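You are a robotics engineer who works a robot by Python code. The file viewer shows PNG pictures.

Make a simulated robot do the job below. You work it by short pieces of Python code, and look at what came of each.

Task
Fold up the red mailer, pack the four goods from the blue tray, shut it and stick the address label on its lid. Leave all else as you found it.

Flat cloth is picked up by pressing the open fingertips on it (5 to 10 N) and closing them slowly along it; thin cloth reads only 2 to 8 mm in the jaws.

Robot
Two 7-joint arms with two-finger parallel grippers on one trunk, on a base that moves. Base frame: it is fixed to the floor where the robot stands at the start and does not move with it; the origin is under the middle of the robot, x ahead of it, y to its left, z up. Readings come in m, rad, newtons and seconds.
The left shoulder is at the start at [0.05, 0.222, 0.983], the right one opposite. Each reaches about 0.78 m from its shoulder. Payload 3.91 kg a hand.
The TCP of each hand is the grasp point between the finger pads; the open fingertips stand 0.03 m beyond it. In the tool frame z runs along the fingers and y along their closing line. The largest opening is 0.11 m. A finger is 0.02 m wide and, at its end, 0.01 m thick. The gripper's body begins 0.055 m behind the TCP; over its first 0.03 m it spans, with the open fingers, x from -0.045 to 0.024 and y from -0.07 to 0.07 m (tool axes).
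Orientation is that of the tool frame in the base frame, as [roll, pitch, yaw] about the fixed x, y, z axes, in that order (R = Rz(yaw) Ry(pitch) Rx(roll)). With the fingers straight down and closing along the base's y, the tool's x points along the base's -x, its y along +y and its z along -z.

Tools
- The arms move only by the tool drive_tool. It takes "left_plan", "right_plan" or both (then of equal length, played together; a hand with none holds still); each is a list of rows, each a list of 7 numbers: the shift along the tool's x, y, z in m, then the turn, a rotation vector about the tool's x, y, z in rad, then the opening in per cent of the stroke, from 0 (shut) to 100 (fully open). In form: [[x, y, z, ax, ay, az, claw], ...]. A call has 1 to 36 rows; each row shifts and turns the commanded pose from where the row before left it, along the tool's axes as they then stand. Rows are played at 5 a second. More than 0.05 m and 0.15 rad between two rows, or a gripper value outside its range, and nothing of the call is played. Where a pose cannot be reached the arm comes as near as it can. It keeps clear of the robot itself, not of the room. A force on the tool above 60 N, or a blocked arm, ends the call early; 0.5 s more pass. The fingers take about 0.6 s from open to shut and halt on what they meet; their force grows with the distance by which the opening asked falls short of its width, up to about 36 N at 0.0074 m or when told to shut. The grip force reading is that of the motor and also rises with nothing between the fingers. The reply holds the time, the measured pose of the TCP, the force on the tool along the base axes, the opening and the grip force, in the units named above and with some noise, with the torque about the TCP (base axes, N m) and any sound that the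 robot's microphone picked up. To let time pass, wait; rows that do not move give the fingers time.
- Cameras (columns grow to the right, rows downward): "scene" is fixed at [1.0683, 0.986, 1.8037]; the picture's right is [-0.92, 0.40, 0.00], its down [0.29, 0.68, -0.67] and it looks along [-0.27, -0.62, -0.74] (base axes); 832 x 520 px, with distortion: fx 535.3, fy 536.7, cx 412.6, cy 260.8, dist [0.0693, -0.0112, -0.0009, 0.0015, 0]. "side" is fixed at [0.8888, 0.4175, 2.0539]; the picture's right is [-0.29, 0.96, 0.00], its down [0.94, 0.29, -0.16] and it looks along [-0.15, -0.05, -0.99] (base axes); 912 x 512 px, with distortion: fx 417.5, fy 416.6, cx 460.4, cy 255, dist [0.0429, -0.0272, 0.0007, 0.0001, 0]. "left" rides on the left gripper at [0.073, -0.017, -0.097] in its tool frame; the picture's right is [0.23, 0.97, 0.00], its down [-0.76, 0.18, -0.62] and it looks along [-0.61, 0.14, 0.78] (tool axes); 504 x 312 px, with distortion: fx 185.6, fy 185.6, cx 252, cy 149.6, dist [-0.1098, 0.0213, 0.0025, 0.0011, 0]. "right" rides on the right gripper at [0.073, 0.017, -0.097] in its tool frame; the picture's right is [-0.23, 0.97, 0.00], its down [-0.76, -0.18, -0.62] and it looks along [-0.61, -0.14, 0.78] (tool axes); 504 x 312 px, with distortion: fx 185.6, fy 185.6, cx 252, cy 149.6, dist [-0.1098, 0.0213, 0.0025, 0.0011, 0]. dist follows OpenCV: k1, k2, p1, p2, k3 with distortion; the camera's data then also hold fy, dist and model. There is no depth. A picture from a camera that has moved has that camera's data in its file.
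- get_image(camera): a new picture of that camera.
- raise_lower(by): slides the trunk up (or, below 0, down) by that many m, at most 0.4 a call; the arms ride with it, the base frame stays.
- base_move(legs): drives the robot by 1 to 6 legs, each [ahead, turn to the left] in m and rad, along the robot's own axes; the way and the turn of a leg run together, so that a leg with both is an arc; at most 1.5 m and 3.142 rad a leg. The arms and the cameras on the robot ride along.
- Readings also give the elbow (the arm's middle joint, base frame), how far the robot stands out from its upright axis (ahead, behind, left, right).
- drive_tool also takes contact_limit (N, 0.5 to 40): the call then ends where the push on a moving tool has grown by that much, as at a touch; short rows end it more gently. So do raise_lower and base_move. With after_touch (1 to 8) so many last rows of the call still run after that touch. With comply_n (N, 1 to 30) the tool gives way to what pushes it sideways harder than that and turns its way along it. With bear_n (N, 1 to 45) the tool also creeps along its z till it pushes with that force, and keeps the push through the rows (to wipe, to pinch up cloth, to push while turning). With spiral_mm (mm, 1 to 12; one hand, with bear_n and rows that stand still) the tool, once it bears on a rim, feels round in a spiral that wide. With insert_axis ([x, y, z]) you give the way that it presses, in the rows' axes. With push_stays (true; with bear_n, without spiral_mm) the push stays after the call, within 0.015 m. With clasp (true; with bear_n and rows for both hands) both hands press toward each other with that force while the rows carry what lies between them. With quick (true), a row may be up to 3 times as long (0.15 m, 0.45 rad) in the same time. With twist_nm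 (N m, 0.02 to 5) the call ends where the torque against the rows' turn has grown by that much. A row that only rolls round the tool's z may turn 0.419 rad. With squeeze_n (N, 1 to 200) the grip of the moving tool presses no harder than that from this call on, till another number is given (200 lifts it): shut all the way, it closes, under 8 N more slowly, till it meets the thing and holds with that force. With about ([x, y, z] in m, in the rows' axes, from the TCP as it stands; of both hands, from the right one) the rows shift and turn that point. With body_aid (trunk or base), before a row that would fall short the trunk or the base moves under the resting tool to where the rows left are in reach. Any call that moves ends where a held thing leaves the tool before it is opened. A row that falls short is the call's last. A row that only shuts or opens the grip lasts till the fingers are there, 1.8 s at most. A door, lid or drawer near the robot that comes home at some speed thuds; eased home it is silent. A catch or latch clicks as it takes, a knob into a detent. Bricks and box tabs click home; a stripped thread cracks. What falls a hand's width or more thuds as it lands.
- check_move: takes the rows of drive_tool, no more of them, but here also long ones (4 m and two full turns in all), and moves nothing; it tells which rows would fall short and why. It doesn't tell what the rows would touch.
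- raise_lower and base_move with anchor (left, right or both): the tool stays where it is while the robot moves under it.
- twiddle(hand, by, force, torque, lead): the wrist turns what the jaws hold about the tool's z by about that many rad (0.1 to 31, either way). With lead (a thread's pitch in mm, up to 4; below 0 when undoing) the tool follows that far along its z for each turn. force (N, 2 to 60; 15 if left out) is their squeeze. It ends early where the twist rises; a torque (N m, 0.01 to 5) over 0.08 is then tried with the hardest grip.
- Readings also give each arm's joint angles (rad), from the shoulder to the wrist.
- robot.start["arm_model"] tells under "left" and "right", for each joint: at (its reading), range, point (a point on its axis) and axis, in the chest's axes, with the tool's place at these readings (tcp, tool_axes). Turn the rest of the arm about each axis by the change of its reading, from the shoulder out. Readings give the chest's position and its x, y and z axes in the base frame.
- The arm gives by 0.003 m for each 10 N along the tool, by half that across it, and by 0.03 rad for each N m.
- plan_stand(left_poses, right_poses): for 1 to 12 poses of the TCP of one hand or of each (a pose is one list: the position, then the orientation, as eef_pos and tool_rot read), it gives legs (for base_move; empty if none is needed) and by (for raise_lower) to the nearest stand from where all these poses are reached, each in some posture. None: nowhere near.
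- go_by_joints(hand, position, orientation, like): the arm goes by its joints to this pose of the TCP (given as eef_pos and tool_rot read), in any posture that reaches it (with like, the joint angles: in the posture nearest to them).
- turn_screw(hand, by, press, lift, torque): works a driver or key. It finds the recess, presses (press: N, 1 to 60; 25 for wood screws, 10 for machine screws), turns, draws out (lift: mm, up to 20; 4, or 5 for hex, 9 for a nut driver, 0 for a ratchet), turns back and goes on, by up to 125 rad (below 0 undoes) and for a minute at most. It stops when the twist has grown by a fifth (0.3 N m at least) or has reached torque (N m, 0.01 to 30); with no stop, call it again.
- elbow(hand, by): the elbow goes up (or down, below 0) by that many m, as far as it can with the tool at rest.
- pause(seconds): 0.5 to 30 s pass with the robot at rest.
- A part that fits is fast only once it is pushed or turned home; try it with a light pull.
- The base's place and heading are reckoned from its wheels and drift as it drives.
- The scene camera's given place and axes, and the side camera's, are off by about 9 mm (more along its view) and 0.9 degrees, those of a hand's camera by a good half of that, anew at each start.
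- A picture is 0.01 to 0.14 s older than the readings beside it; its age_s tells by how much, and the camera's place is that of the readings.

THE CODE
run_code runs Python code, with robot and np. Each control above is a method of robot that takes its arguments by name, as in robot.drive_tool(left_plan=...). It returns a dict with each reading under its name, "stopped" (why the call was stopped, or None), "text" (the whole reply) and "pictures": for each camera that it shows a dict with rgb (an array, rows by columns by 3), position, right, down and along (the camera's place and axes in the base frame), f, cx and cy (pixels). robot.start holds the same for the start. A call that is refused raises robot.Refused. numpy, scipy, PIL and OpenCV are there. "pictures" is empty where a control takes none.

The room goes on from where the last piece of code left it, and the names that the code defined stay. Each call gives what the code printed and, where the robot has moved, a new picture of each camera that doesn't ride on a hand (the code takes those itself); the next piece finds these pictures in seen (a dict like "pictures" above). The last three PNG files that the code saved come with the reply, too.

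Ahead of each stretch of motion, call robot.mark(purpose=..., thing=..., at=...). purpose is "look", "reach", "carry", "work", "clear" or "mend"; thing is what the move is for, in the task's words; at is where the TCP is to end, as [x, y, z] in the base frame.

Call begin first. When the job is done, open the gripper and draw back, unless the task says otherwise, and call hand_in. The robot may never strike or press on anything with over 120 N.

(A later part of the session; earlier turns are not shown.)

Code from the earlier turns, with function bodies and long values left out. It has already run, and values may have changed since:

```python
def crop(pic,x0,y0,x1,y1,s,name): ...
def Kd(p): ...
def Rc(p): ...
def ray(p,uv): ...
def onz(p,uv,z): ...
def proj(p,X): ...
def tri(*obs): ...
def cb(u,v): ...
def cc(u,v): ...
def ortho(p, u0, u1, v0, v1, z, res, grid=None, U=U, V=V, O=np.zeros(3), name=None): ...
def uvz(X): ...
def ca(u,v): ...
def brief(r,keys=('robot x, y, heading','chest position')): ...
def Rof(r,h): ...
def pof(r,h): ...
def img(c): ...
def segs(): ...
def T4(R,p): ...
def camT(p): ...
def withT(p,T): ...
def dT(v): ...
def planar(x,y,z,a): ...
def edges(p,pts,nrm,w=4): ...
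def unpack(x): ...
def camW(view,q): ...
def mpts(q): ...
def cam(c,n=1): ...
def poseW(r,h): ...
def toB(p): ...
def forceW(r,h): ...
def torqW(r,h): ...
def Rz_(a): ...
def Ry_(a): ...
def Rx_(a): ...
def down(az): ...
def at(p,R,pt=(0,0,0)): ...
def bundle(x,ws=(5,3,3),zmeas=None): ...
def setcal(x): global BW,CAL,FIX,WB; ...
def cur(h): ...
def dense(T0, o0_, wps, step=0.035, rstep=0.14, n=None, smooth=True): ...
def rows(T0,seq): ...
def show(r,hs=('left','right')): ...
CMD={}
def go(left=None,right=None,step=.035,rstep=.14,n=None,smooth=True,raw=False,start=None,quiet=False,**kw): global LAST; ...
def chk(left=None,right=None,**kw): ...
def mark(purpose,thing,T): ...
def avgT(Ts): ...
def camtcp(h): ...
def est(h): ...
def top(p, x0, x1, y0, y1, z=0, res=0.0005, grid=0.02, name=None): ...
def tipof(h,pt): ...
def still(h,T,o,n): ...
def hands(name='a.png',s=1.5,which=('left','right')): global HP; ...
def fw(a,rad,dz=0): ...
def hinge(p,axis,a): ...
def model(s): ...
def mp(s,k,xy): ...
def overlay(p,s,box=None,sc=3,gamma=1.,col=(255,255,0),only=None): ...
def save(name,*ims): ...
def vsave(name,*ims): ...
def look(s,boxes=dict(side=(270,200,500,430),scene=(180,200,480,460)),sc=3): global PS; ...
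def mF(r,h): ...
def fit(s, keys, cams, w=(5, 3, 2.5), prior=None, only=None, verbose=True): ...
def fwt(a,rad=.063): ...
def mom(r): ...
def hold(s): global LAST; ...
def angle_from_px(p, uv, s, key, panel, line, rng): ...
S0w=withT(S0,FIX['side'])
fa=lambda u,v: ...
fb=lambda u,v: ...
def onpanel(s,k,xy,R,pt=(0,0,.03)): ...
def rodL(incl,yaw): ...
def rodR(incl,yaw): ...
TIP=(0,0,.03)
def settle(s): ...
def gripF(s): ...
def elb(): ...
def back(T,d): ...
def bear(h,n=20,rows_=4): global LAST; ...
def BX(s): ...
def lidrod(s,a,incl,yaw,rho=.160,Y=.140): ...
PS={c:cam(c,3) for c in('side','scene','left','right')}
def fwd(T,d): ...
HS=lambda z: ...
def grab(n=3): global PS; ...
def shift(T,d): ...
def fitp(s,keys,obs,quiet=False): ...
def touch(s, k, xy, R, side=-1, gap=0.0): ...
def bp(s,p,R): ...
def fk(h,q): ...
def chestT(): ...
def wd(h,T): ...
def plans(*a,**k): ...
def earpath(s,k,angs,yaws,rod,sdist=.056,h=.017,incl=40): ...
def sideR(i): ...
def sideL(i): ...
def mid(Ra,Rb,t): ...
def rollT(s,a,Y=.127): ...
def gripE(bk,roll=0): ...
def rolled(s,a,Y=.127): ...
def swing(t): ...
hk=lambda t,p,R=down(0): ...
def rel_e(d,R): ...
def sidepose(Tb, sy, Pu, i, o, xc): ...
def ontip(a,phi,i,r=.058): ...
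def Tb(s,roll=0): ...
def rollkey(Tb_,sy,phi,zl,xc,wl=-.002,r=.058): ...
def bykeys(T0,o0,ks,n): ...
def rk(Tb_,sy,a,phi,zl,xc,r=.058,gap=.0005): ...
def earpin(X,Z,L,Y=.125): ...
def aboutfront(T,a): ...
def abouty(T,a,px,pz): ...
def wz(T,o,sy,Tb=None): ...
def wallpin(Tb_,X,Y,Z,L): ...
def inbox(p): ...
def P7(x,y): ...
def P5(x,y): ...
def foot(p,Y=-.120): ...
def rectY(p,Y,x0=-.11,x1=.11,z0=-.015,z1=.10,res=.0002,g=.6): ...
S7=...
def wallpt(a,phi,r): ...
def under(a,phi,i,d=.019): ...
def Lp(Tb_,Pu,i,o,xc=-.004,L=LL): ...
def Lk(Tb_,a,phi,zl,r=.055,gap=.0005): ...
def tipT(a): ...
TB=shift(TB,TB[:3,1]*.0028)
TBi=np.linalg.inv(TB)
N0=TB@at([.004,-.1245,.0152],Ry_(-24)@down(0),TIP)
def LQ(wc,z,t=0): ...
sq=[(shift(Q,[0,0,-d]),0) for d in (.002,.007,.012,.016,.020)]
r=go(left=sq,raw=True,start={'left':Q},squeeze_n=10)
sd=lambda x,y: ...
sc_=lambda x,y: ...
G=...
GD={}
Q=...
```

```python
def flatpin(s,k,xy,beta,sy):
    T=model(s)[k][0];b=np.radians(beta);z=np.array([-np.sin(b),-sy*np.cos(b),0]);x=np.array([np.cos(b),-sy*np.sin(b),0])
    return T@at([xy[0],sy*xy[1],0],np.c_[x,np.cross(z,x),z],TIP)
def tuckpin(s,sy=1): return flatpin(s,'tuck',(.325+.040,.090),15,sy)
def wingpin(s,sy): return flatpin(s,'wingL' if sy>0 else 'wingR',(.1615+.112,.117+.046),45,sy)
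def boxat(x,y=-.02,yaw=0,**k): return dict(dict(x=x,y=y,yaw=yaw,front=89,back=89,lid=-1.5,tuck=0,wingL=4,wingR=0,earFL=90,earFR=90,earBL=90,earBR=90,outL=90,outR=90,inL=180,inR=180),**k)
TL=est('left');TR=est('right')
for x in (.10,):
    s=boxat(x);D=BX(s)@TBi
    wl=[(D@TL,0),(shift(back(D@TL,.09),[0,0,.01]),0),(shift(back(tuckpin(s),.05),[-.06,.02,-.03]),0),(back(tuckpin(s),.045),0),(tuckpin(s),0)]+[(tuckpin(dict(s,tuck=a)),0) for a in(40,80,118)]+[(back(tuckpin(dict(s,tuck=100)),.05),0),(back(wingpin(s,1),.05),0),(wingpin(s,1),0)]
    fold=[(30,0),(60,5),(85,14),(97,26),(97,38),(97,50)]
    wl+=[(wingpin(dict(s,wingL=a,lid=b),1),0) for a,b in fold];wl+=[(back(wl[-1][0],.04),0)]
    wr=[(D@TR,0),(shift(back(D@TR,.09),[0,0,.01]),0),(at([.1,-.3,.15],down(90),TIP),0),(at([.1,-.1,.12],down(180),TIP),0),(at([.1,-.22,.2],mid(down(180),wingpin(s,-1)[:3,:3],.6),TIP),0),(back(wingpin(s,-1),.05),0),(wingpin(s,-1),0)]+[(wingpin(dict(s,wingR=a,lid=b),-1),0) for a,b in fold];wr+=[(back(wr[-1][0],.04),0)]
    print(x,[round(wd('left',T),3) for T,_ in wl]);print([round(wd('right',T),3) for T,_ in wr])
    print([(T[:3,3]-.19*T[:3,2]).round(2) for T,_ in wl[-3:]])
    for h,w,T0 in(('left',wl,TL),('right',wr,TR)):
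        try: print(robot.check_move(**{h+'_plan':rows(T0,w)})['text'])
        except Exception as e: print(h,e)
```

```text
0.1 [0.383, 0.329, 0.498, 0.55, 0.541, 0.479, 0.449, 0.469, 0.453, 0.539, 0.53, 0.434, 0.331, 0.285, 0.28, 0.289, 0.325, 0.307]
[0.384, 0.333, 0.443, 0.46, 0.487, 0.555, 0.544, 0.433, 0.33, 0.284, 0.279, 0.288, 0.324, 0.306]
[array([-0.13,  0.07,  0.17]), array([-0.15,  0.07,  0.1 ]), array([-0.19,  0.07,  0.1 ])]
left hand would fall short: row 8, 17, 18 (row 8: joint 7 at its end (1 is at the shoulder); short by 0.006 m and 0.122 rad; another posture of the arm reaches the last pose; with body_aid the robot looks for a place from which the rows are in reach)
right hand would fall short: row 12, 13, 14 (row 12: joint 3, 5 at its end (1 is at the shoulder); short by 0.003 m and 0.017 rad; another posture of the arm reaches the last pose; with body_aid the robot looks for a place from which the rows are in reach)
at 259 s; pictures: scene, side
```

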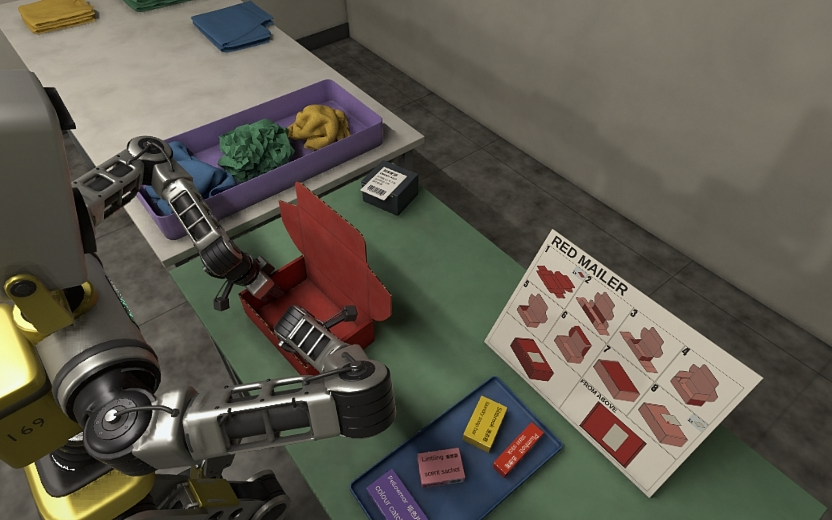

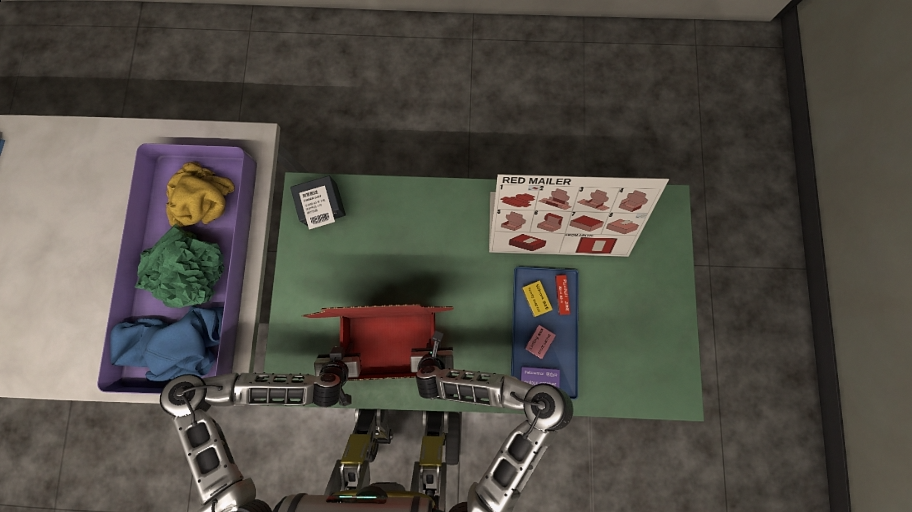

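```python
print({j:v['range'] for j,v in enumerate(robot.start['arm_model']['left']['joints'])} if 'joints' in robot.start['arm_model']['left'] else robot.start['arm_model']['left'])
def wingpin(s,sy,beta=45,uv=(.112,.046)): return flatpin(s,'wingL' if sy>0 else 'wingR',(.1615+uv[0],.117+uv[1]),beta,sy)
def trial(x,beta,dz=0,y=-.02):
    s=boxat(x,y,z=dz);D=shift(BX(s),[0,0,dz])@TBi;wp=lambda s,sy:wingpin(s,sy,beta)
    wl=[(D@TL,0),(shift(back(D@TL,.09),[0,0,.01]),0),(shift(back(tuckpin(s),.05),[-.06,.02,-.03]),0),(tuckpin(s),0)]+[(tuckpin(dict(s,tuck=a)),0) for a in(55,108)]+[(back(tuckpin(dict(s,tuck=90)),.05),0),(back(wp(s,1),.05),0),(wp(s,1),0)]
    fold=[(30,0),(60,5),(85,14),(97,26),(97,38),(97,44),(97,50)]
    wl+=[(wp(dict(s,wingL=a,lid=b),1),0) for a,b in fold];wl+=[(back(wl[-1][0],.04),0)]
    wr=[(D@TR,0),(shift(back(D@TR,.09),[0,0,.01]),0),(at([.1,-.3,.15+dz],down(90),TIP),0),(at([.1,-.1,.12+dz],down(180),TIP),0),(at([.1,-.22,.2+dz],mid(down(180),wp(s,-1)[:3,:3],.6),TIP),0),(back(wp(s,-1),.05),0),(wp(s,-1),0)]+[(wp(dict(s,wingR=a,lid=b),-1),0) for a,b in fold];wr+=[(back(wr[-1][0],.04),0)]
    for h,w,T0 in(('left',wl,TL),('right',wr,TR)):
        try: t=robot.check_move(**{h+'_plan':rows(T0,w)})['text']
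        except Exception as e: t=str(e)
        print(x,beta,dz,len(w),round(max(wd(h,T) for T,_ in w),3),t[:130])
for x,beta,dz in((.10,55,0),(.12,45,0),(.12,55,0),(.10,45,.06),(.12,50,.06),(.12,50,.10),(.10,45,-.06)): trial(x,beta,dz)
```

```text
{'at': [2.08584, 0.51033, -1.35158, 1.56696, -1.07844, 2.00992, -1.91969], 'range': [[-1.15192, 2.96706], [-0.40143, 2.56563], [-2.56563, 2.56563], [0.03491, 2.51327], [-2.86234, 2.86234], [-2.00713, 2.00713], [-3.00197, 3.00197]], 'point': [[0.05, 0.1578, 0.0], [0.05, 0.2222, 0.0], [0.1178, 0.2658, 0.0384], [0.2822, 0.3506, 0.1364], [0.326, 0.2821, 0.1842], [0.3868, 0.1156, 0.2675], [0.3868, 0.1156, 0.2125]], 'axis': [[0.0, -1.0, 0.0], [-0.4926, 0.0, 0.8703], [-0.7594, -0.4884, -0.4298], [0.5732, -0.1897, -0.7972], [-0.3107, 0.8499, -0.4257], [0.9391, 0.3436, 0.0005], [-0.0007, 0.0003, 1.0]], 'slides': [False, False, False, False, False, False, False], 'tcp': [0.3869, 0.1156, 0.0775], 'tool_axes': [[-1.0, -0.0018, -0.0007], [-0.0018, 1.0, -0.0003], [0.0007, -0.0003, -1.0]]}
0.1 55 0 17 0.541 left hand would fall short: row 16, 17 (row 16: joint 3, 5 at its end (1 is at the shoulder); short by 0.014 m and 0.087 rad; anot
0.1 55 0 15 0.552 right hand would fall short: row 14, 15 (row 14: joint 3, 5 at its end (1 is at the shoulder); short by 0.016 m and 0.105 rad; ano
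0.12 45 0 17 0.561 left hand would fall short: row 15, 16, 17 (row 15: joint 3, 5 at its end (1 is at the shoulder); short by 0.017 m and 0.105 rad; 
0.12 45 0 15 0.574 right hand would fall short: row 12, 13, 14, 15 (row 12: joint 3, 5 at its end (1 is at the shoulder); short by 0.005 m and 0.035 
0.12 55 0 17 0.561 left hand would fall short: row 16, 17 (row 16: joint 3, 5 at its end (1 is at the shoulder); short by 0.015 m and 0.105 rad; anot
0.12 55 0 15 0.571 right hand would fall short: row 13, 14, 15 (row 13: joint 3, 5 at its end (1 is at the shoulder); short by 0.005 m and 0.035 rad;
0.1 45 0.06 17 0.548 left hand would fall short: row 16, 17 (row 16: joint 3, 5, 6 at its end (1 is at the shoulder); short by 0.011 m and 0.087 rad; a
0.1 45 0.06 15 0.563 right hand would fall short: row 14, 15 (row 14: joint 3, 5, 6 at its end (1 is at the shoulder); short by 0.014 m and 0.087 rad; 
0.12 50 0.06 17 0.568 left hand would fall short: row 16, 17 (row 16: joint 3, 5 at its end (1 is at the shoulder); short by 0.005 m and 0.035 rad; anot
0.12 50 0.06 15 0.582 right hand would fall short: row 14, 15 (row 14: joint 3, 5 at its end (1 is at the shoulder); short by 0.008 m and 0.052 rad; ano
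0.12 50 0.1 17 0.578 every row is in reach
0.12 50 0.1 15 0.592 every row is in reach
0.1 45 -0.06 17 0.544 left hand would fall short: row 6, 14, 15, 16, 17 (row 6: joint 7 at its end (1 is at the shoulder); short by 0.004 m and 0.087 ra
0.1 45 -0.06 15 0.552 right hand would fall short: row 12, 13, 14, 15 (row 12: joint 3, 5 at its end (1 is at the shoulder); short by 0.024 m and 0.157
at 259 s; pictures: scene, side
```

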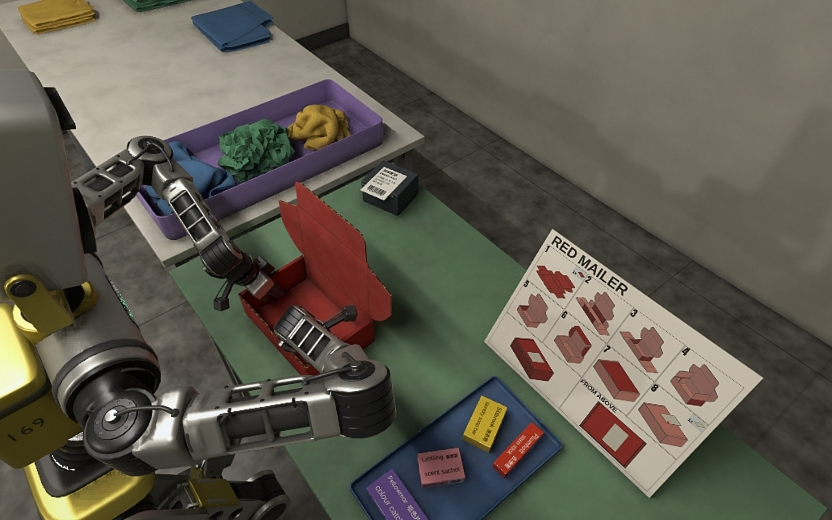

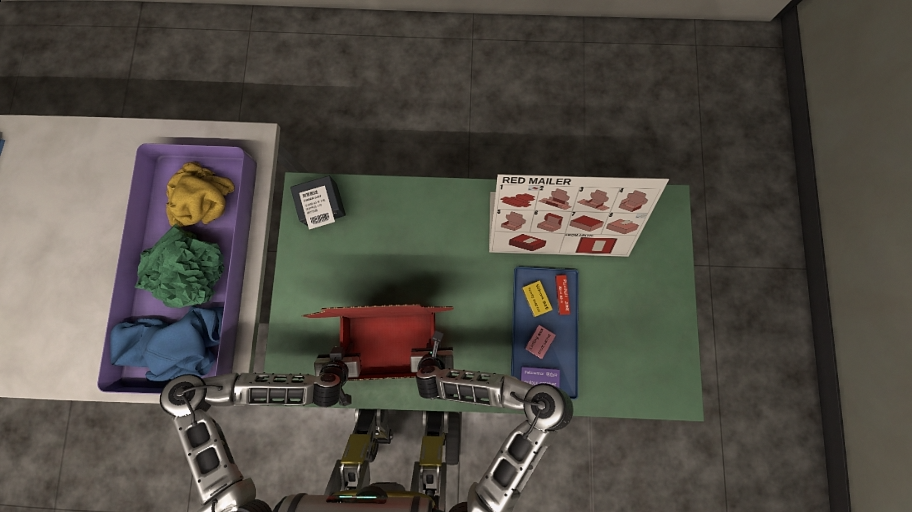

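```python
def trial(x,beta,fold,uv=(.107,.050),y=-.02):
    s=boxat(x,y);D=BX(s)@TBi;wp=lambda s,sy:wingpin(s,sy,beta,uv)
    wl=[(D@TL,0),(shift(back(D@TL,.09),[0,0,.01]),0),(shift(back(tuckpin(s),.05),[-.06,.02,-.03]),0),(tuckpin(s),0)]+[(tuckpin(dict(s,tuck=a)),0) for a in(55,110)]+[(back(tuckpin(dict(s,tuck=90)),.05),0),(back(wp(s,1),.05),0),(wp(s,1),0)]
    wl+=[(wp(dict(s,wingL=a,lid=b),1),0) for a,b in fold];wl+=[(back(wl[-1][0],.045),0)]
    wr=[(D@TR,0),(shift(back(D@TR,.09),[0,0,.01]),0),(at([.1,-.3,.15],down(90),TIP),0),(at([.1,-.1,.12],down(180),TIP),0),(at([.1,-.22,.2],mid(down(180),wp(s,-1)[:3,:3],.6),TIP),0),(back(wp(s,-1),.05),0),(wp(s,-1),0)]+[(wp(dict(s,wingR=a,lid=b),-1),0) for a,b in fold];wr+=[(back(wr[-1][0],.045),0)]
    for h,w,T0 in(('left',wl,TL),('right',wr,TR)):
        try: t=robot.check_move(**{h+'_plan':rows(T0,w)})['text']
        except Exception as e: t=str(e)
        print(x,beta,len(w),round(max(wd(h,T) for T,_ in w),3),t[:130])
fo=[(30,0),(60,5),(85,14),(96,26),(93.5,38),(92.5,43),(92,48)]
for x,beta in((.10,55),(.10,60),(.085,55),(.085,60),(.07,60)): trial(x,beta,fo)
```

```text
0.1 55 17 0.541 left hand would fall short: row 15, 16, 17 (row 15: joint 3, 5 at its end (1 is at the shoulder); short by 0.008 m and 0.052 rad; 
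0.1 55 15 0.552 right hand would fall short: row 13, 14, 15 (row 13: joint 3, 5 at its end (1 is at the shoulder); short by 0.012 m and 0.07 rad; 
0.1 60 17 0.541 left hand would fall short: row 16, 17 (row 16: joint 3, 5 at its end (1 is at the shoulder); short by 0.013 m and 0.087 rad; anot
0.1 60 15 0.551 right hand would fall short: row 13, 14, 15 (row 13: joint 3, 5 at its end (1 is at the shoulder); short by 0.004 m and 0.017 rad;
0.085 55 17 0.526 left hand would fall short: row 15, 16, 17 (row 15: joint 3, 5 at its end (1 is at the shoulder); short by 0.007 m and 0.052 rad; 
0.085 55 15 0.537 right hand would fall short: row 13, 14, 15 (row 13: joint 3, 5 at its end (1 is at the shoulder); short by 0.011 m and 0.07 rad; 
0.085 60 17 0.526 left hand would fall short: row 16, 17 (row 16: joint 3, 5 at its end (1 is at the shoulder); short by 0.012 m and 0.087 rad; anot
0.085 60 15 0.536 right hand would fall short: row 13, 14, 15 (row 13: joint 3, 5 at its end (1 is at the shoulder); short by 0.003 m and 0.017 rad;
0.07 60 17 0.511 left hand would fall short: row 16, 17 (row 16: joint 3, 5 at its end (1 is at the shoulder); short by 0.011 m and 0.07 rad; anoth
0.07 60 15 0.522 right hand would fall short: row 14, 15 (row 14: joint 3, 5 at its end (1 is at the shoulder); short by 0.015 m and 0.087 rad; ano
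at 259 s; pictures: scene, side
```

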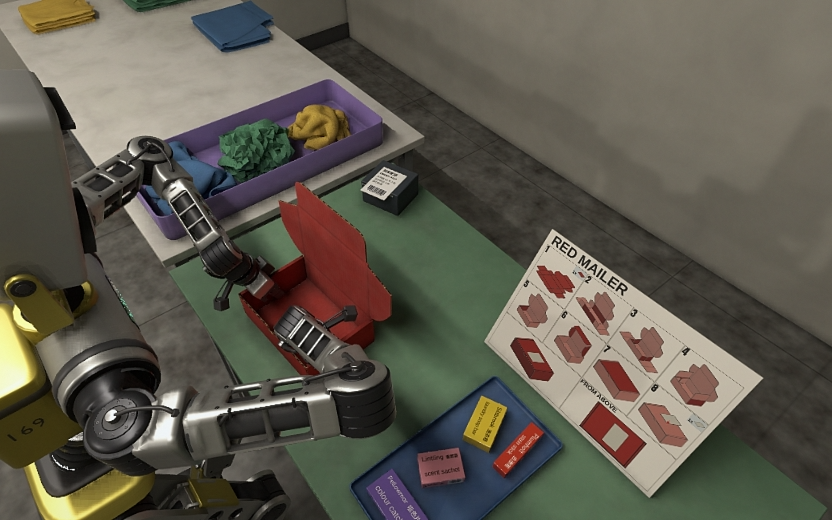

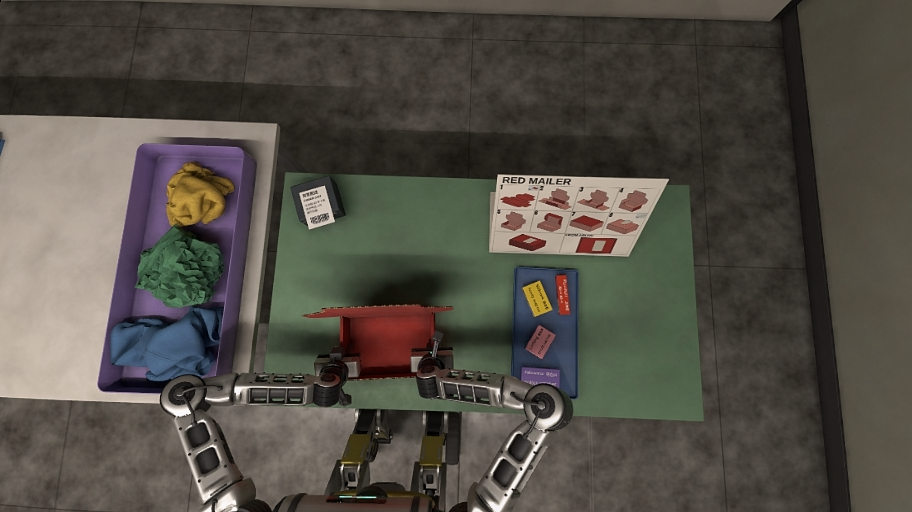

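```python
SB0=boxat(.09);TBn=BX(SB0)
def pickT(k,az,z,lean=0,d=(0,0)):
    c=GD[k]['c'];return at([c[0]+d[0],c[1]+d[1],z],Rz_(az-180)@Ry_(-lean)@down(180),TIP)
def placeT(Y,z,lean=0,X=.006,Tb_=None): return (TBn if Tb_ is None else Tb_)@at([X,Y,z],Ry_(-lean)@down(180),TIP)
def lifted(w,dz): return [(shift(T,[0,0,dz]),o) for T,o in w]
D=TBn@TBi;s=SB0
w0=[(D@TR,0),(back(D@TR,.09),0),(pickT('purple',88,.125),0)]
w1=[(pickT('purple',88,.012),0),(pickT('purple',88,.10),0),(at([.03,-.25,.115],down(135),TIP),0),(placeT(.062,.11),0),(placeT(.062,.01),0),(placeT(.062,.10),0),(pickT('yellow',203,.08),0),(pickT('yellow',203,.008),0),(placeT(-.12,.11),0),(placeT(-.06,.008),0),(placeT(-.06,.10),0),(pickT('red',185,.06,15),0),(pickT('red',185,.01,15),0),(placeT(0,.11,15),0),(placeT(0,.01,15),0),(placeT(0,.11,15),0),(pickT('pink',150,.008),0),(placeT(.06,.11),0),(placeT(.06,.03),0),(placeT(.06,.11),0)]
fo=[(30,0),(60,5),(85,14),(97,26),(96,38),(95,44),(94,50)];wp=lambda s,sy:wingpin(s,sy,52,(.109,.048))
w2=[(at([.1,-.22,.2],mid(down(180),wp(s,-1)[:3,:3],.6),TIP),0),(back(wp(s,-1),.05),0),(wp(s,-1),0)]+[(wp(dict(s,wingR=a,lid=b),-1),0) for a,b in fo];w2+=[(back(w2[-1][0],.045),0)]
for dz in(.09,.11):
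    w=w0+lifted(w1+w2,dz);print([round(wd('right',T),3) for T,_ in w])
    try: print(robot.check_move(right_plan=rows(TR,w[:2]+w[3:12]))['text']);print(robot.check_move(right_plan=rows(TR,w[:2]+w[3:4]+w[13:]))['text'])
    except Exception as e: print(e)
    wl=[(D@TL,0),(back(D@TL,.09),0)]+lifted([(back(tuckpin(s),.045),0),(tuckpin(s),0)]+[(tuckpin(dict(s,tuck=a)),0) for a in(55,112)]+[(back(tuckpin(dict(s,tuck=90)),.05),0),(back(wp(s,1),.05),0),(wp(s,1),0)]+[(wp(dict(s,wingL=a,lid=b),1),0) for a,b in fo],dz);wl+=[(back(wl[-1][0],.045),0)]
    print([round(wd('left',T),3) for T,_ in wl]);print(robot.check_move(left_plan=rows(TL,wl))['text'])
```

```text
[0.375, 0.325, 0.341, 0.34, 0.349, 0.379, 0.525, 0.518, 0.524, 0.536, 0.533, 0.454, 0.463, 0.469, 0.533, 0.533, 0.444, 0.437, 0.444, 0.426, 0.524, 0.517, 0.524, 0.501, 0.561, 0.544, 0.446, 0.352, 0.294, 0.262, 0.238, 0.237, 0.244, 0.213]
right hand would fall short: row 9, 10, 11 (row 9: joint 7 at its end (1 is at the shoulder); short by 0.092 m and 0.07 rad; another posture of the arm reaches the last pose; with body_aid the robot looks for a place from which the rows are in reach)
right hand would fall short: row 5, 6, 7, 24 (row 5: joint 7 at its end (1 is at the shoulder); short by 0.06 m and 0.035 rad; the last pose is in reach with the trunk moved by 0.05 m; with body_aid the robot looks for a place from which the rows are in reach)
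[0.374, 0.321, 0.551, 0.54, 0.455, 0.438, 0.431, 0.548, 0.533, 0.447, 0.353, 0.295, 0.263, 0.239, 0.238, 0.245, 0.214]
left hand would fall short: row 17 (row 17: joint 3, 6 at its end (1 is at the shoulder); short by 0.023 m and 0.0 rad; another posture of the arm reaches the last pose; with body_aid the robot looks for a place from which the rows are in reach)
[0.375, 0.325, 0.341, 0.34, 0.354, 0.384, 0.529, 0.518, 0.527, 0.539, 0.533, 0.458, 0.462, 0.473, 0.535, 0.532, 0.448, 0.437, 0.448, 0.426, 0.528, 0.518, 0.528, 0.508, 0.567, 0.549, 0.452, 0.359, 0.3, 0.264, 0.235, 0.231, 0.235, 0.203]
right hand would fall short: row 9, 10, 11 (row 9: joint 7 at its end (1 is at the shoulder); short by 0.093 m and 0.07 rad; another posture of the arm reaches the last pose; with body_aid the robot looks for a place from which the rows are in reach)
right hand would fall short: row 5, 6, 7, 24 (row 5: joint 7 at its end (1 is at the shoulder); short by 0.062 m and 0.035 rad; the last pose is in reach with the trunk moved by 0.05 m; with body_aid the robot looks for a place from which the rows are in reach)
[0.374, 0.321, 0.555, 0.544, 0.458, 0.437, 0.431, 0.554, 0.538, 0.453, 0.359, 0.301, 0.265, 0.236, 0.232, 0.236, 0.204]
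left hand would fall short: row 17 (row 17: joint 3, 4, 6 at its end (1 is at the shoulder); short by 0.008 m and 0.0 rad; the last pose is in reach with the trunk moved by 0.05 m; with body_aid the robot looks for a place from which the rows are in reach)
at 259 s; pictures: scene, side
```

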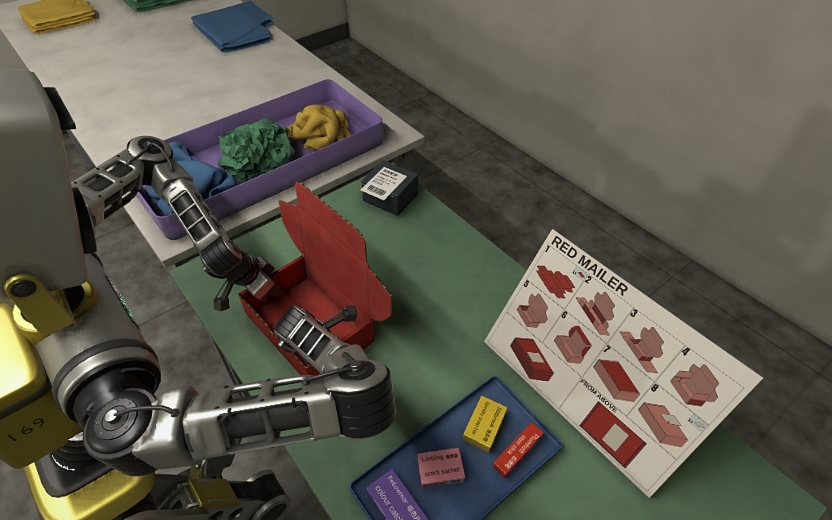

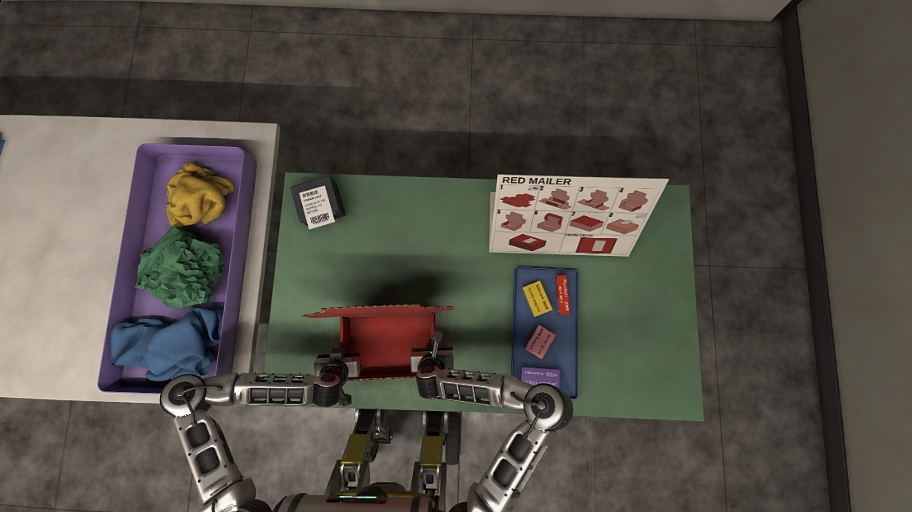

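```python
SB0=boxat(.11);TBn=BX(SB0)
def pickT(k,az,z,lean=14,d=(0,0)):
    c=GD[k]['c'];return at([c[0]+d[0],c[1]+d[1],z],Rz_(az)@Ry_(-lean)@down(0),TIP)
def placeT(Y,z,lean=14,X=-.002,Tb_=None): return (TBn if Tb_ is None else Tb_)@at([X,Y,z],Ry_(-lean)@down(0),TIP)
D=TBn@TBi;s=SB0
w0=[(D@TR,0),(back(D@TR,.09),0)]
w1=[(pickT('purple',88,.012),0),(pickT('purple',88,.10),0),(placeT(.062,.115),0),(placeT(.062,.01),0),(placeT(.062,.10),0),(pickT('yellow',23,.008),0),(placeT(-.06,.11),0),(placeT(-.06,.008),0),(pickT('red',5,.06),0),(pickT('red',5,.01),0),(placeT(0,.11),0),(placeT(0,.01),0),(pickT('pink',-30,.008),0),(placeT(.06,.11),0)]
w2=[(at([.1,-.22,.2],mid(down(0),wp(s,-1)[:3,:3],.6),TIP),0),(back(wp(s,-1),.045),0),(wp(s,-1),0)]+[(wp(dict(s,wingR=a,lid=b),-1),0) for a,b in fo];w2+=[(back(w2[-1][0],.04),0)]
for dz in(.085,):
    w=w0+lifted(w1+w2,dz);print([round(wd('right',T),3) for T,_ in w])
    print(robot.check_move(right_plan=rows(TR,w[:14]))['text']);print(robot.check_move(right_plan=rows(TR,w[:2]+w[10:]))['text'])
    wl=[(D@TL,0),(back(D@TL,.09),0)]+lifted([(back(tuckpin(s),.045),0),(tuckpin(s),0)]+[(tuckpin(dict(s,tuck=a)),0) for a in(55,112)]+[(back(tuckpin(dict(s,tuck=90)),.05),0),(back(wp(s,1),.05),0),(wp(s,1),0)]+[(wp(dict(s,wingL=a,lid=b),1),0) for a,b in fo],dz);wl+=[(back(wl[-1][0],.04),0)]
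    print([round(wd('left',T),3) for T,_ in wl]);print(robot.check_move(left_plan=rows(TL,wl))['text'])
```

```text
[0.393, 0.344, 0.375, 0.38, 0.491, 0.484, 0.489, 0.497, 0.431, 0.425, 0.536, 0.536, 0.457, 0.451, 0.373, 0.489, 0.446, 0.577, 0.563, 0.464, 0.37, 0.312, 0.28, 0.256, 0.255, 0.262, 0.232]
every row is in reach
right hand would fall short: row 18, 19 (row 18: joint 3, 5 at its end (1 is at the shoulder); short by 0.006 m and 0.035 rad; another posture of the arm reaches the last pose; with body_aid the robot looks for a place from which the rows are in reach)
[0.392, 0.339, 0.569, 0.559, 0.474, 0.458, 0.45, 0.565, 0.551, 0.465, 0.37, 0.313, 0.281, 0.257, 0.256, 0.263, 0.233]
every row is in reach
at 259 s; pictures: scene, side
```

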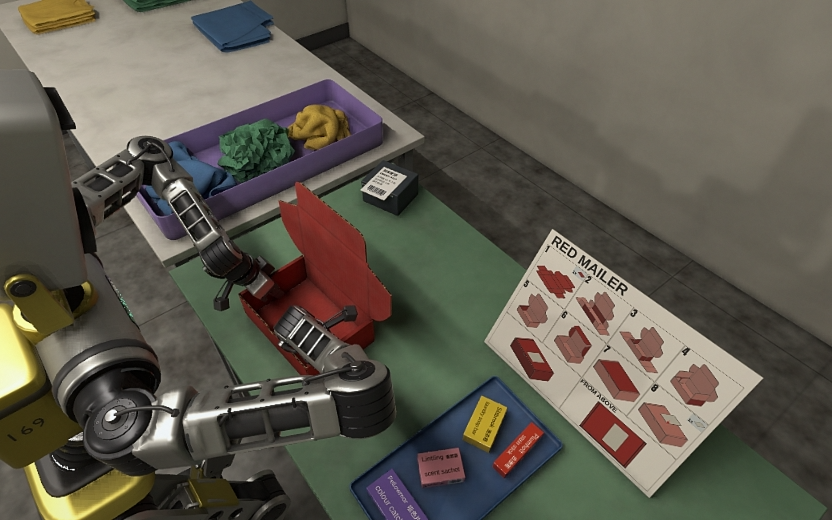

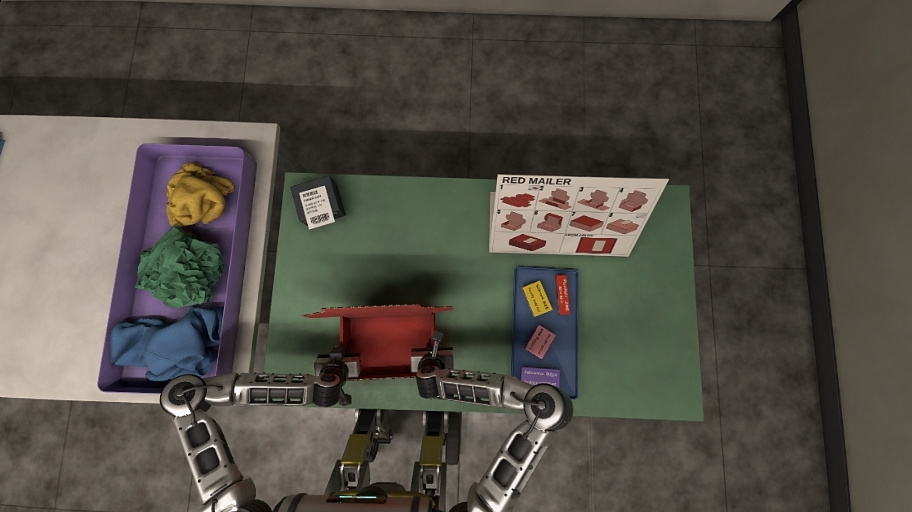

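```python
DZ=.095
NL=LQ(.003,.0125,0);NR=N0
def Dt(t):
    B=T4(Rz_(S7['yaw']*(1-t)+.4*t),TB[:3,3]*(1-t)+TBn[:3,3]*t);return B@TBi
sl=[(NL,0)];sr=[(NR,0)]
for t,z in((.08,.003),(.3,.004),(.6,.004),(.88,.003),(1,-.0005)):
    sl.append((shift(Dt(t)@NL,[0,0,z]),0));sr.append((shift(Dt(t)@NR,[0,0,z]),0))
mark('carry','red mailer',sr[-1][0])
r=go(left=sl,right=sr,raw=True,start=dict(CMD),squeeze_n=25)
l0,r0=CMD['left'],CMD['right']
LW=shift(back(tuckpin(SB0),.048),[0,0,DZ]);Rl=l0[:3,:3]
wl=[(back(l0,.088),.026),(TBn@at([-.03,.135,.2],mid(Rl,LW[:3,:3],.4),TIP),.026),(TBn@at([.03,.14,.33],mid(Rl,LW[:3,:3],.8),TIP),.03),(LW,.03)]
PU=pickT('purple',88,.012+DZ+.02,d=(.002,0))
wr=[(back(r0,.088),.026),(at([.04,-.26,.125],mid(r0[:3,:3],PU[:3,:3],.4),TIP),.05),(PU,.072)]
mark('reach','purple good in the blue tray',PU)
sl=[(l0,.026)]+dense(l0,.026,wl,n=17);sr=[(r0,.026)]+dense(r0,.026,wr,n=17)
A=np.vstack([rows(l0,sl),rows(r0,sr)]);print(np.linalg.norm(A[:,:3],axis=1).max(),np.linalg.norm(A[:,3:6],axis=1).max())
print(robot.check_move(left_plan=rows(l0,sl),right_plan=rows(r0,sr))['text'])
```

```text
t 261.0 stopped: None {"left joints allow a turn about the tool's z of": [1.571, -5.411], "right joints allow a turn about the tool's z of": [2.269, -4.712], 'stops so far': '1, the hardest at 62 N'}
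  left p [0.1002 0.1044 0.0396] z [ 0.418 -0.    -0.909] F [-1.7  1.6  2.5] M [-0.01  0.33 -0.3 ] op 0.009 21.5 q [ 1.43  0.61 -1.81  1.82 -2.21  1.18 -1.76] 
  right p [ 0.101  -0.1448  0.0447] z [ 0.406 -0.006 -0.914] F [-1.2 -1.   7.2] M [ 0.03  0.75 -0.08] op 0.0092 22.3 q [ 1.68  0.54 -2.13  1.82 -2.08  0.99  1.52] 
   err left [ 0.7039 -0.0411  0.3694] mm 0.7 deg; rows 6
   err right [-1.6677 -0.2773  2.5523] mm 1.01 deg; rows 6
0.04374906200613158 0.1513521713488261
every row is in reach
at 261 s; pictures: scene, side
```

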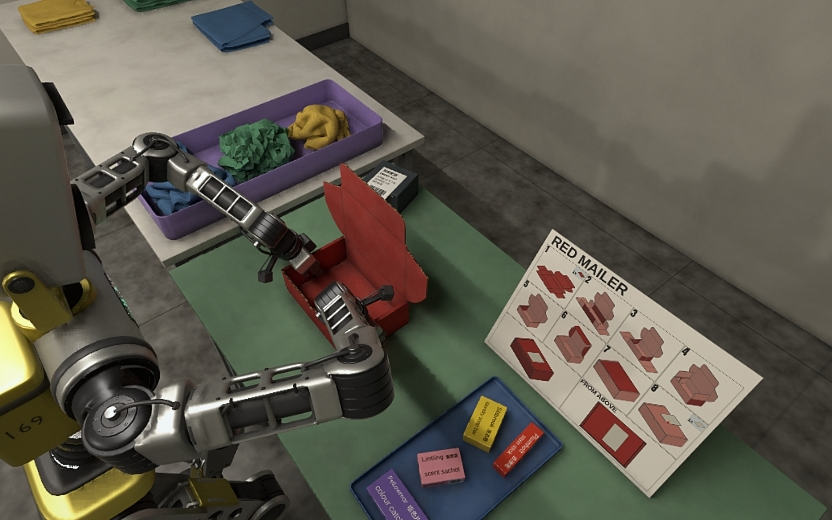

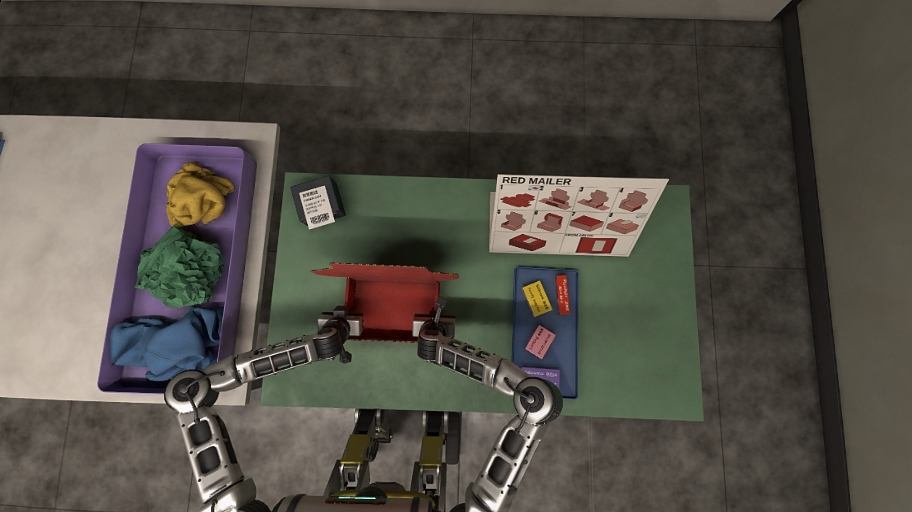

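```python
sl=[(l0,.026)]+dense(l0,.026,wl,n=18);sr=[(r0,.026)]+dense(r0,.026,wr,n=18)
r=go(left=sl,right=sr,raw=True,start=dict(CMD))
c=grab(4)
SB1=fit(dict(SB0,y=-.022),['x','y','yaw','back','lid','front','wingL','wingR'],[PS['side'],PS['scene']],w=(6,4,3,2.5))
pp=PS['right']
im=top(pp,-.14,.02,-.55,-.35,z=.021,res=.00025,grid=.01)
save('a.png',overlay(pp,None,None,2,.8),im)
```

```text
t 266.1 stopped: None {"left joints allow a turn about the tool's z of": [1.745, -4.363], "right joints allow a turn about the tool's z of": [4.189, -1.571], 'stops so far': '1, the hardest at 62 N'}
  left p [0.2075 0.1462 0.3974] z [-0.012 -0.965 -0.262] F [ 0.3 -0.9  0.4] M [ 0.02  0.03 -0.02] op 0.0303 0.1 q [ 1.66  0.5  -1.21  0.6  -0.56  1.6  -1.23] 
  right p [-0.0718 -0.4541  0.1554] z [ 0.028  0.243 -0.97 ] F [-0.2 -0.2  0.8] M [-0.    0.02 -0.02] op 0.072 0.1 q [ 2.13  1.75 -2.04  1.93 -1.4   1.6  -1.31] 
   err left [1.8536 0.8917 0.3954] mm 0.22 deg; rows 19
   err right [-5.1554  3.442  -0.7503] mm 1.21 deg; rows 19
[96, 274] {'x': (0.1097, 0.0001), 'y': (-0.0254, 0.0002), 'yaw': (-0.6799, 0.083), 'back': (88.503, 0.58), 'lid': (-1.4015, 0.8077), 'front': (88.9944, 0.3894), 'wingL': (5.5975, 0.7001), 'wingR': (0.7445, 0.7411)}
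at 266 s; pictures: scene, side, a.png
```

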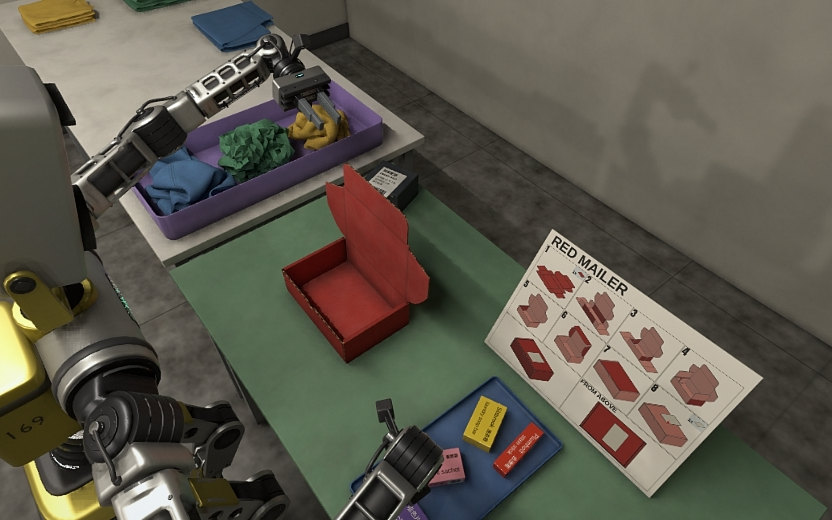

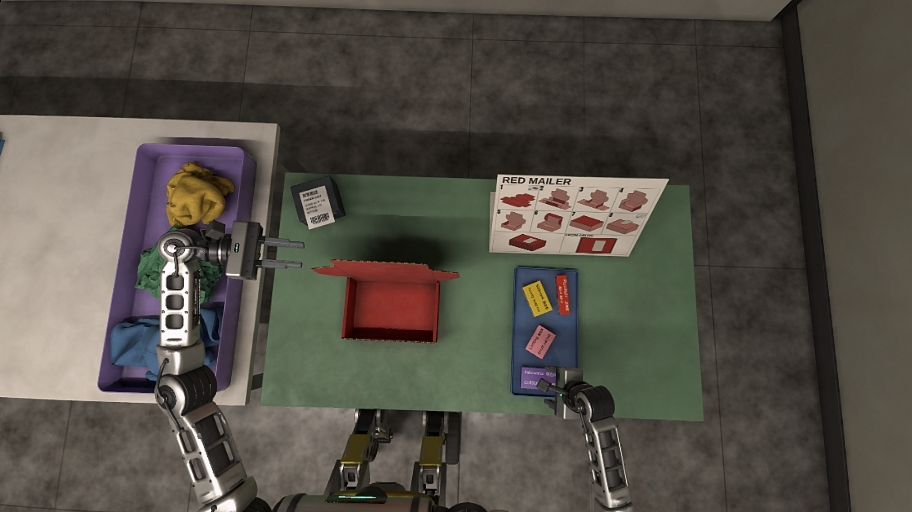

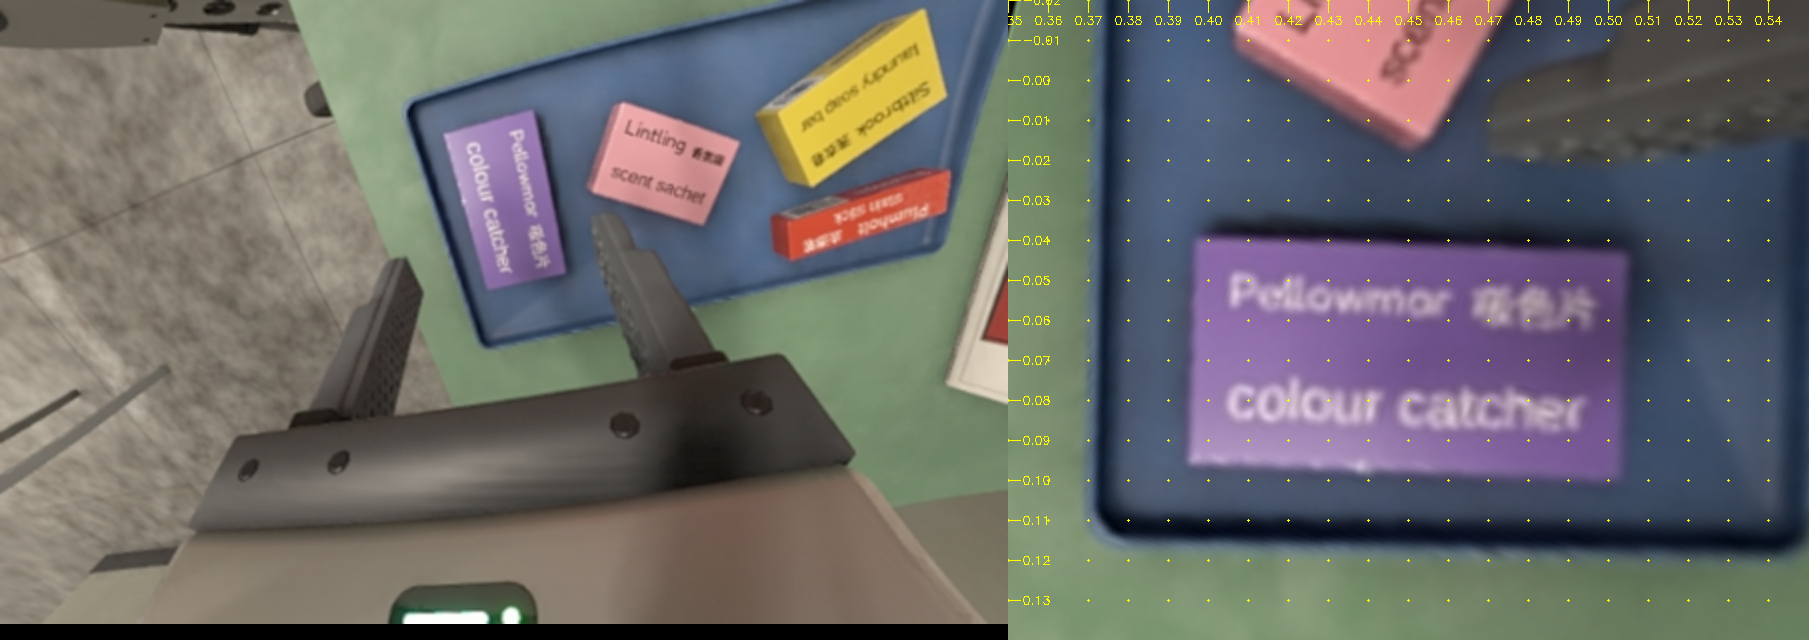

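```python
mark('reach','purple good in the blue tray',pickT('purple',88,.013))
LAST=robot.raise_lower(by=-DZ);show(LAST)
c=grab(4);pp=PS['right'];TR=est('right')
print(TR@np.array([0,0,.03,1]),cur('right')[:3,3],TR[:3,3])
im=top(pp,-.14,.02,-.55,-.35,z=.021,res=.00025,grid=.01)
save('a.png',overlay(pp,None,None,2,.8),im)
```

```text
t 267.8 stopped: None {'stops so far': '1, the hardest at 62 N'}
  left p [0.2079 0.1459 0.3034] z [-0.012 -0.966 -0.26 ] F [ 0.3  0.2 -0.5] M [-0.02 -0.    0.01] op 0.0303 0.1 q [ 1.66  0.5  -1.22  0.6  -0.56  1.59 -1.24] 
  right p [-0.0717 -0.4542  0.0597] z [ 0.028  0.242 -0.97 ] F [ 0.7 -0.4  0.6] M [-0.03  0.    0.  ] op 0.072 0.0 q [ 2.16  1.76 -2.08  1.93 -1.41  1.6  -1.31] 
[-0.071  -0.448   0.0306  1.    ] [-0.0717 -0.4542  0.0597] [-0.0718 -0.4553  0.0597]
at 268 s; pictures: scene, side, a.png
```

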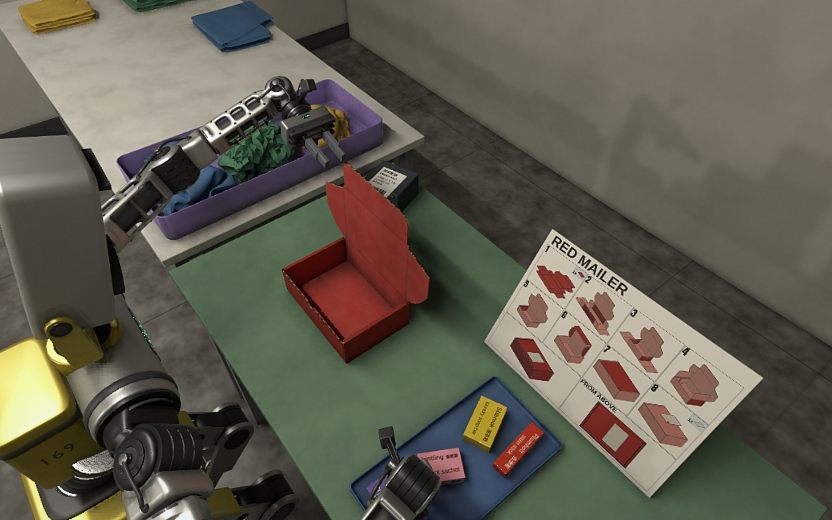

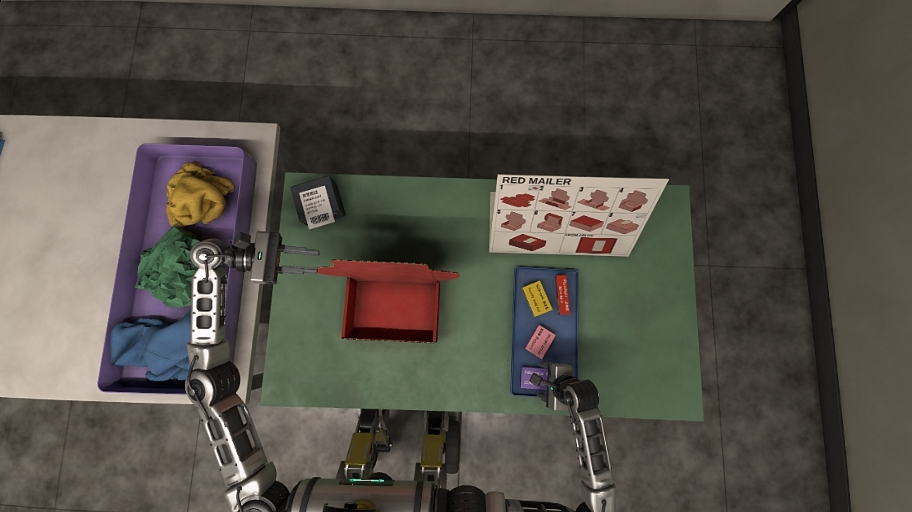

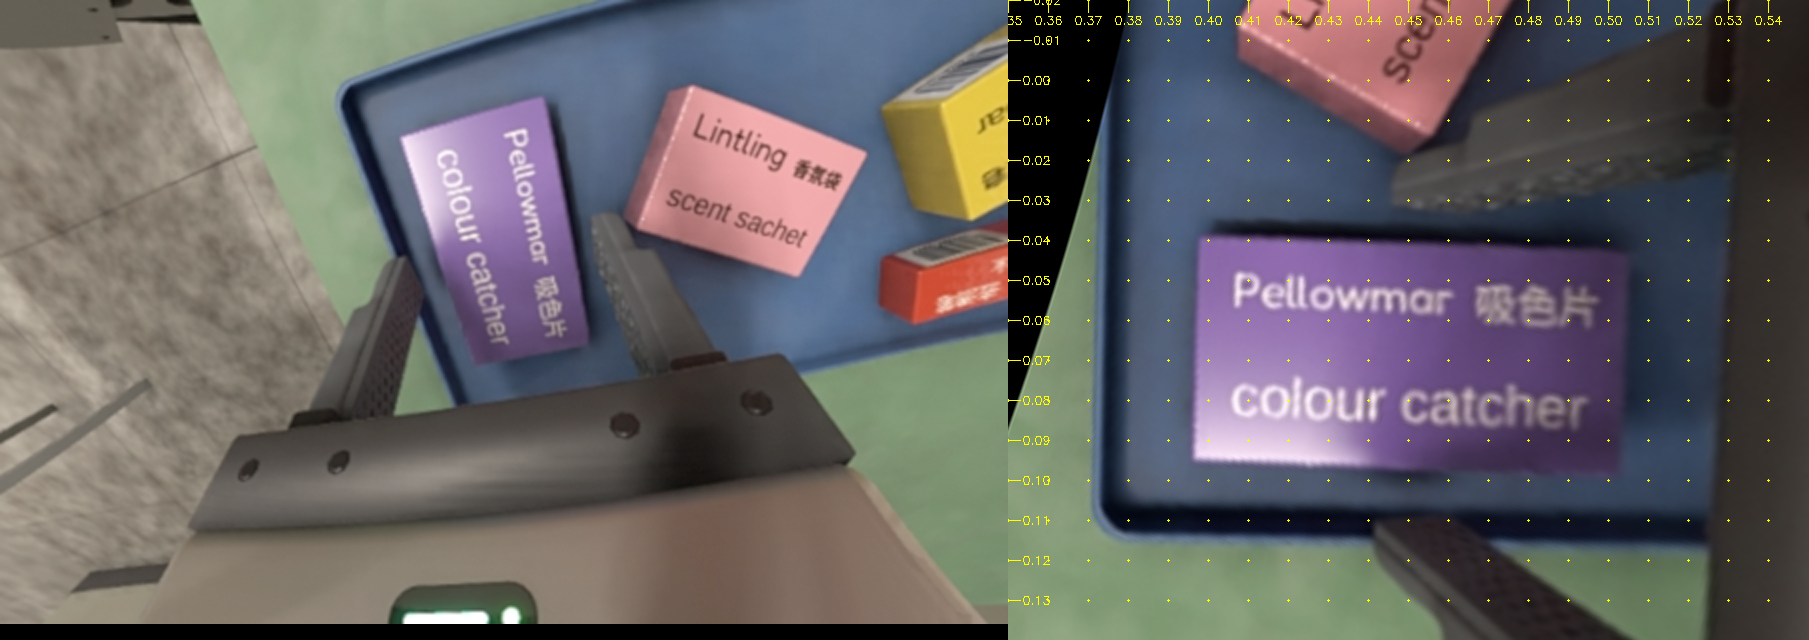

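```python
GD['purple']['c']=np.array([-.068,-.450,.019])
g=pickT('purple',88,.0115);g0=pickT('purple',88,.0115,d=(.0025,0))
r=go(right=[(shift(g0,[0,0,.012]),.068),(g0,.068),(g,.06),(g,0)],raw=True,start={'right':TR},squeeze_n=15)
TBn=BX(dict(SB1,y=SB1['y']+.003))
ab=placeT(.062,.107)
mark('carry','purple good',placeT(.062,.0105))
w=[(shift(g,[.002,.006,.04]),0),(at([.0,-.32,.108],mid(g[:3,:3],ab[:3,:3],.45),TIP),0),(at([.095,-.14,.114],mid(g[:3,:3],ab[:3,:3],.92),TIP),0),(ab,0)]
if r['right_opening']>.04:
    r=go(right=w,start={'right':g},step=.042)
    c=grab(3);TR=est('right')
    Sx=fit(SB1,['x','y','yaw'],[PS['right']],w=(6,4,3,2.5))
    save('a.png',overlay(PS['right'],SB1,None,3,.8))
```

```text
t 269.4 stopped: None {"right joints allow a turn about the tool's z of": [4.363, -1.571], 'stops so far': '1, the hardest at 62 N'}
  right p [-0.068  -0.4582  0.0402] z [ 0.008  0.24  -0.971] F [0.  0.6 0.3] M [ 0.02 -0.02 -0.04] op 0.0567 13.4 q [ 2.12  1.74 -2.12  1.9  -1.42  1.54 -1.34] 
   err right [ 0.2934 -0.9824 -0.4503] mm 0.09 deg; rows 4
t 273.2 stopped: None {"right joints allow a turn about the tool's z of": [2.094, -4.189], 'stops so far': '1, the hardest at 62 N'}
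  right p [0.1024 0.0384 0.1351] z [ 0.24  -0.011 -0.971] F [-0.1  0.1  0. ] M [ 0.   -0.02  0.01] op 0.0567 14.0 q [ 2.01 -0.01 -1.91  1.31 -1.29  1.31  1.26] 
   err right [ 1.2275 -1.3545 -1.0503] mm 0.46 deg; rows 16
[108] {'x': (0.1072, 0.0004), 'y': (-0.0226, 0.0002), 'yaw': (-0.5119, 0.1277)}
at 273 s; pictures: scene, side, a.png
```

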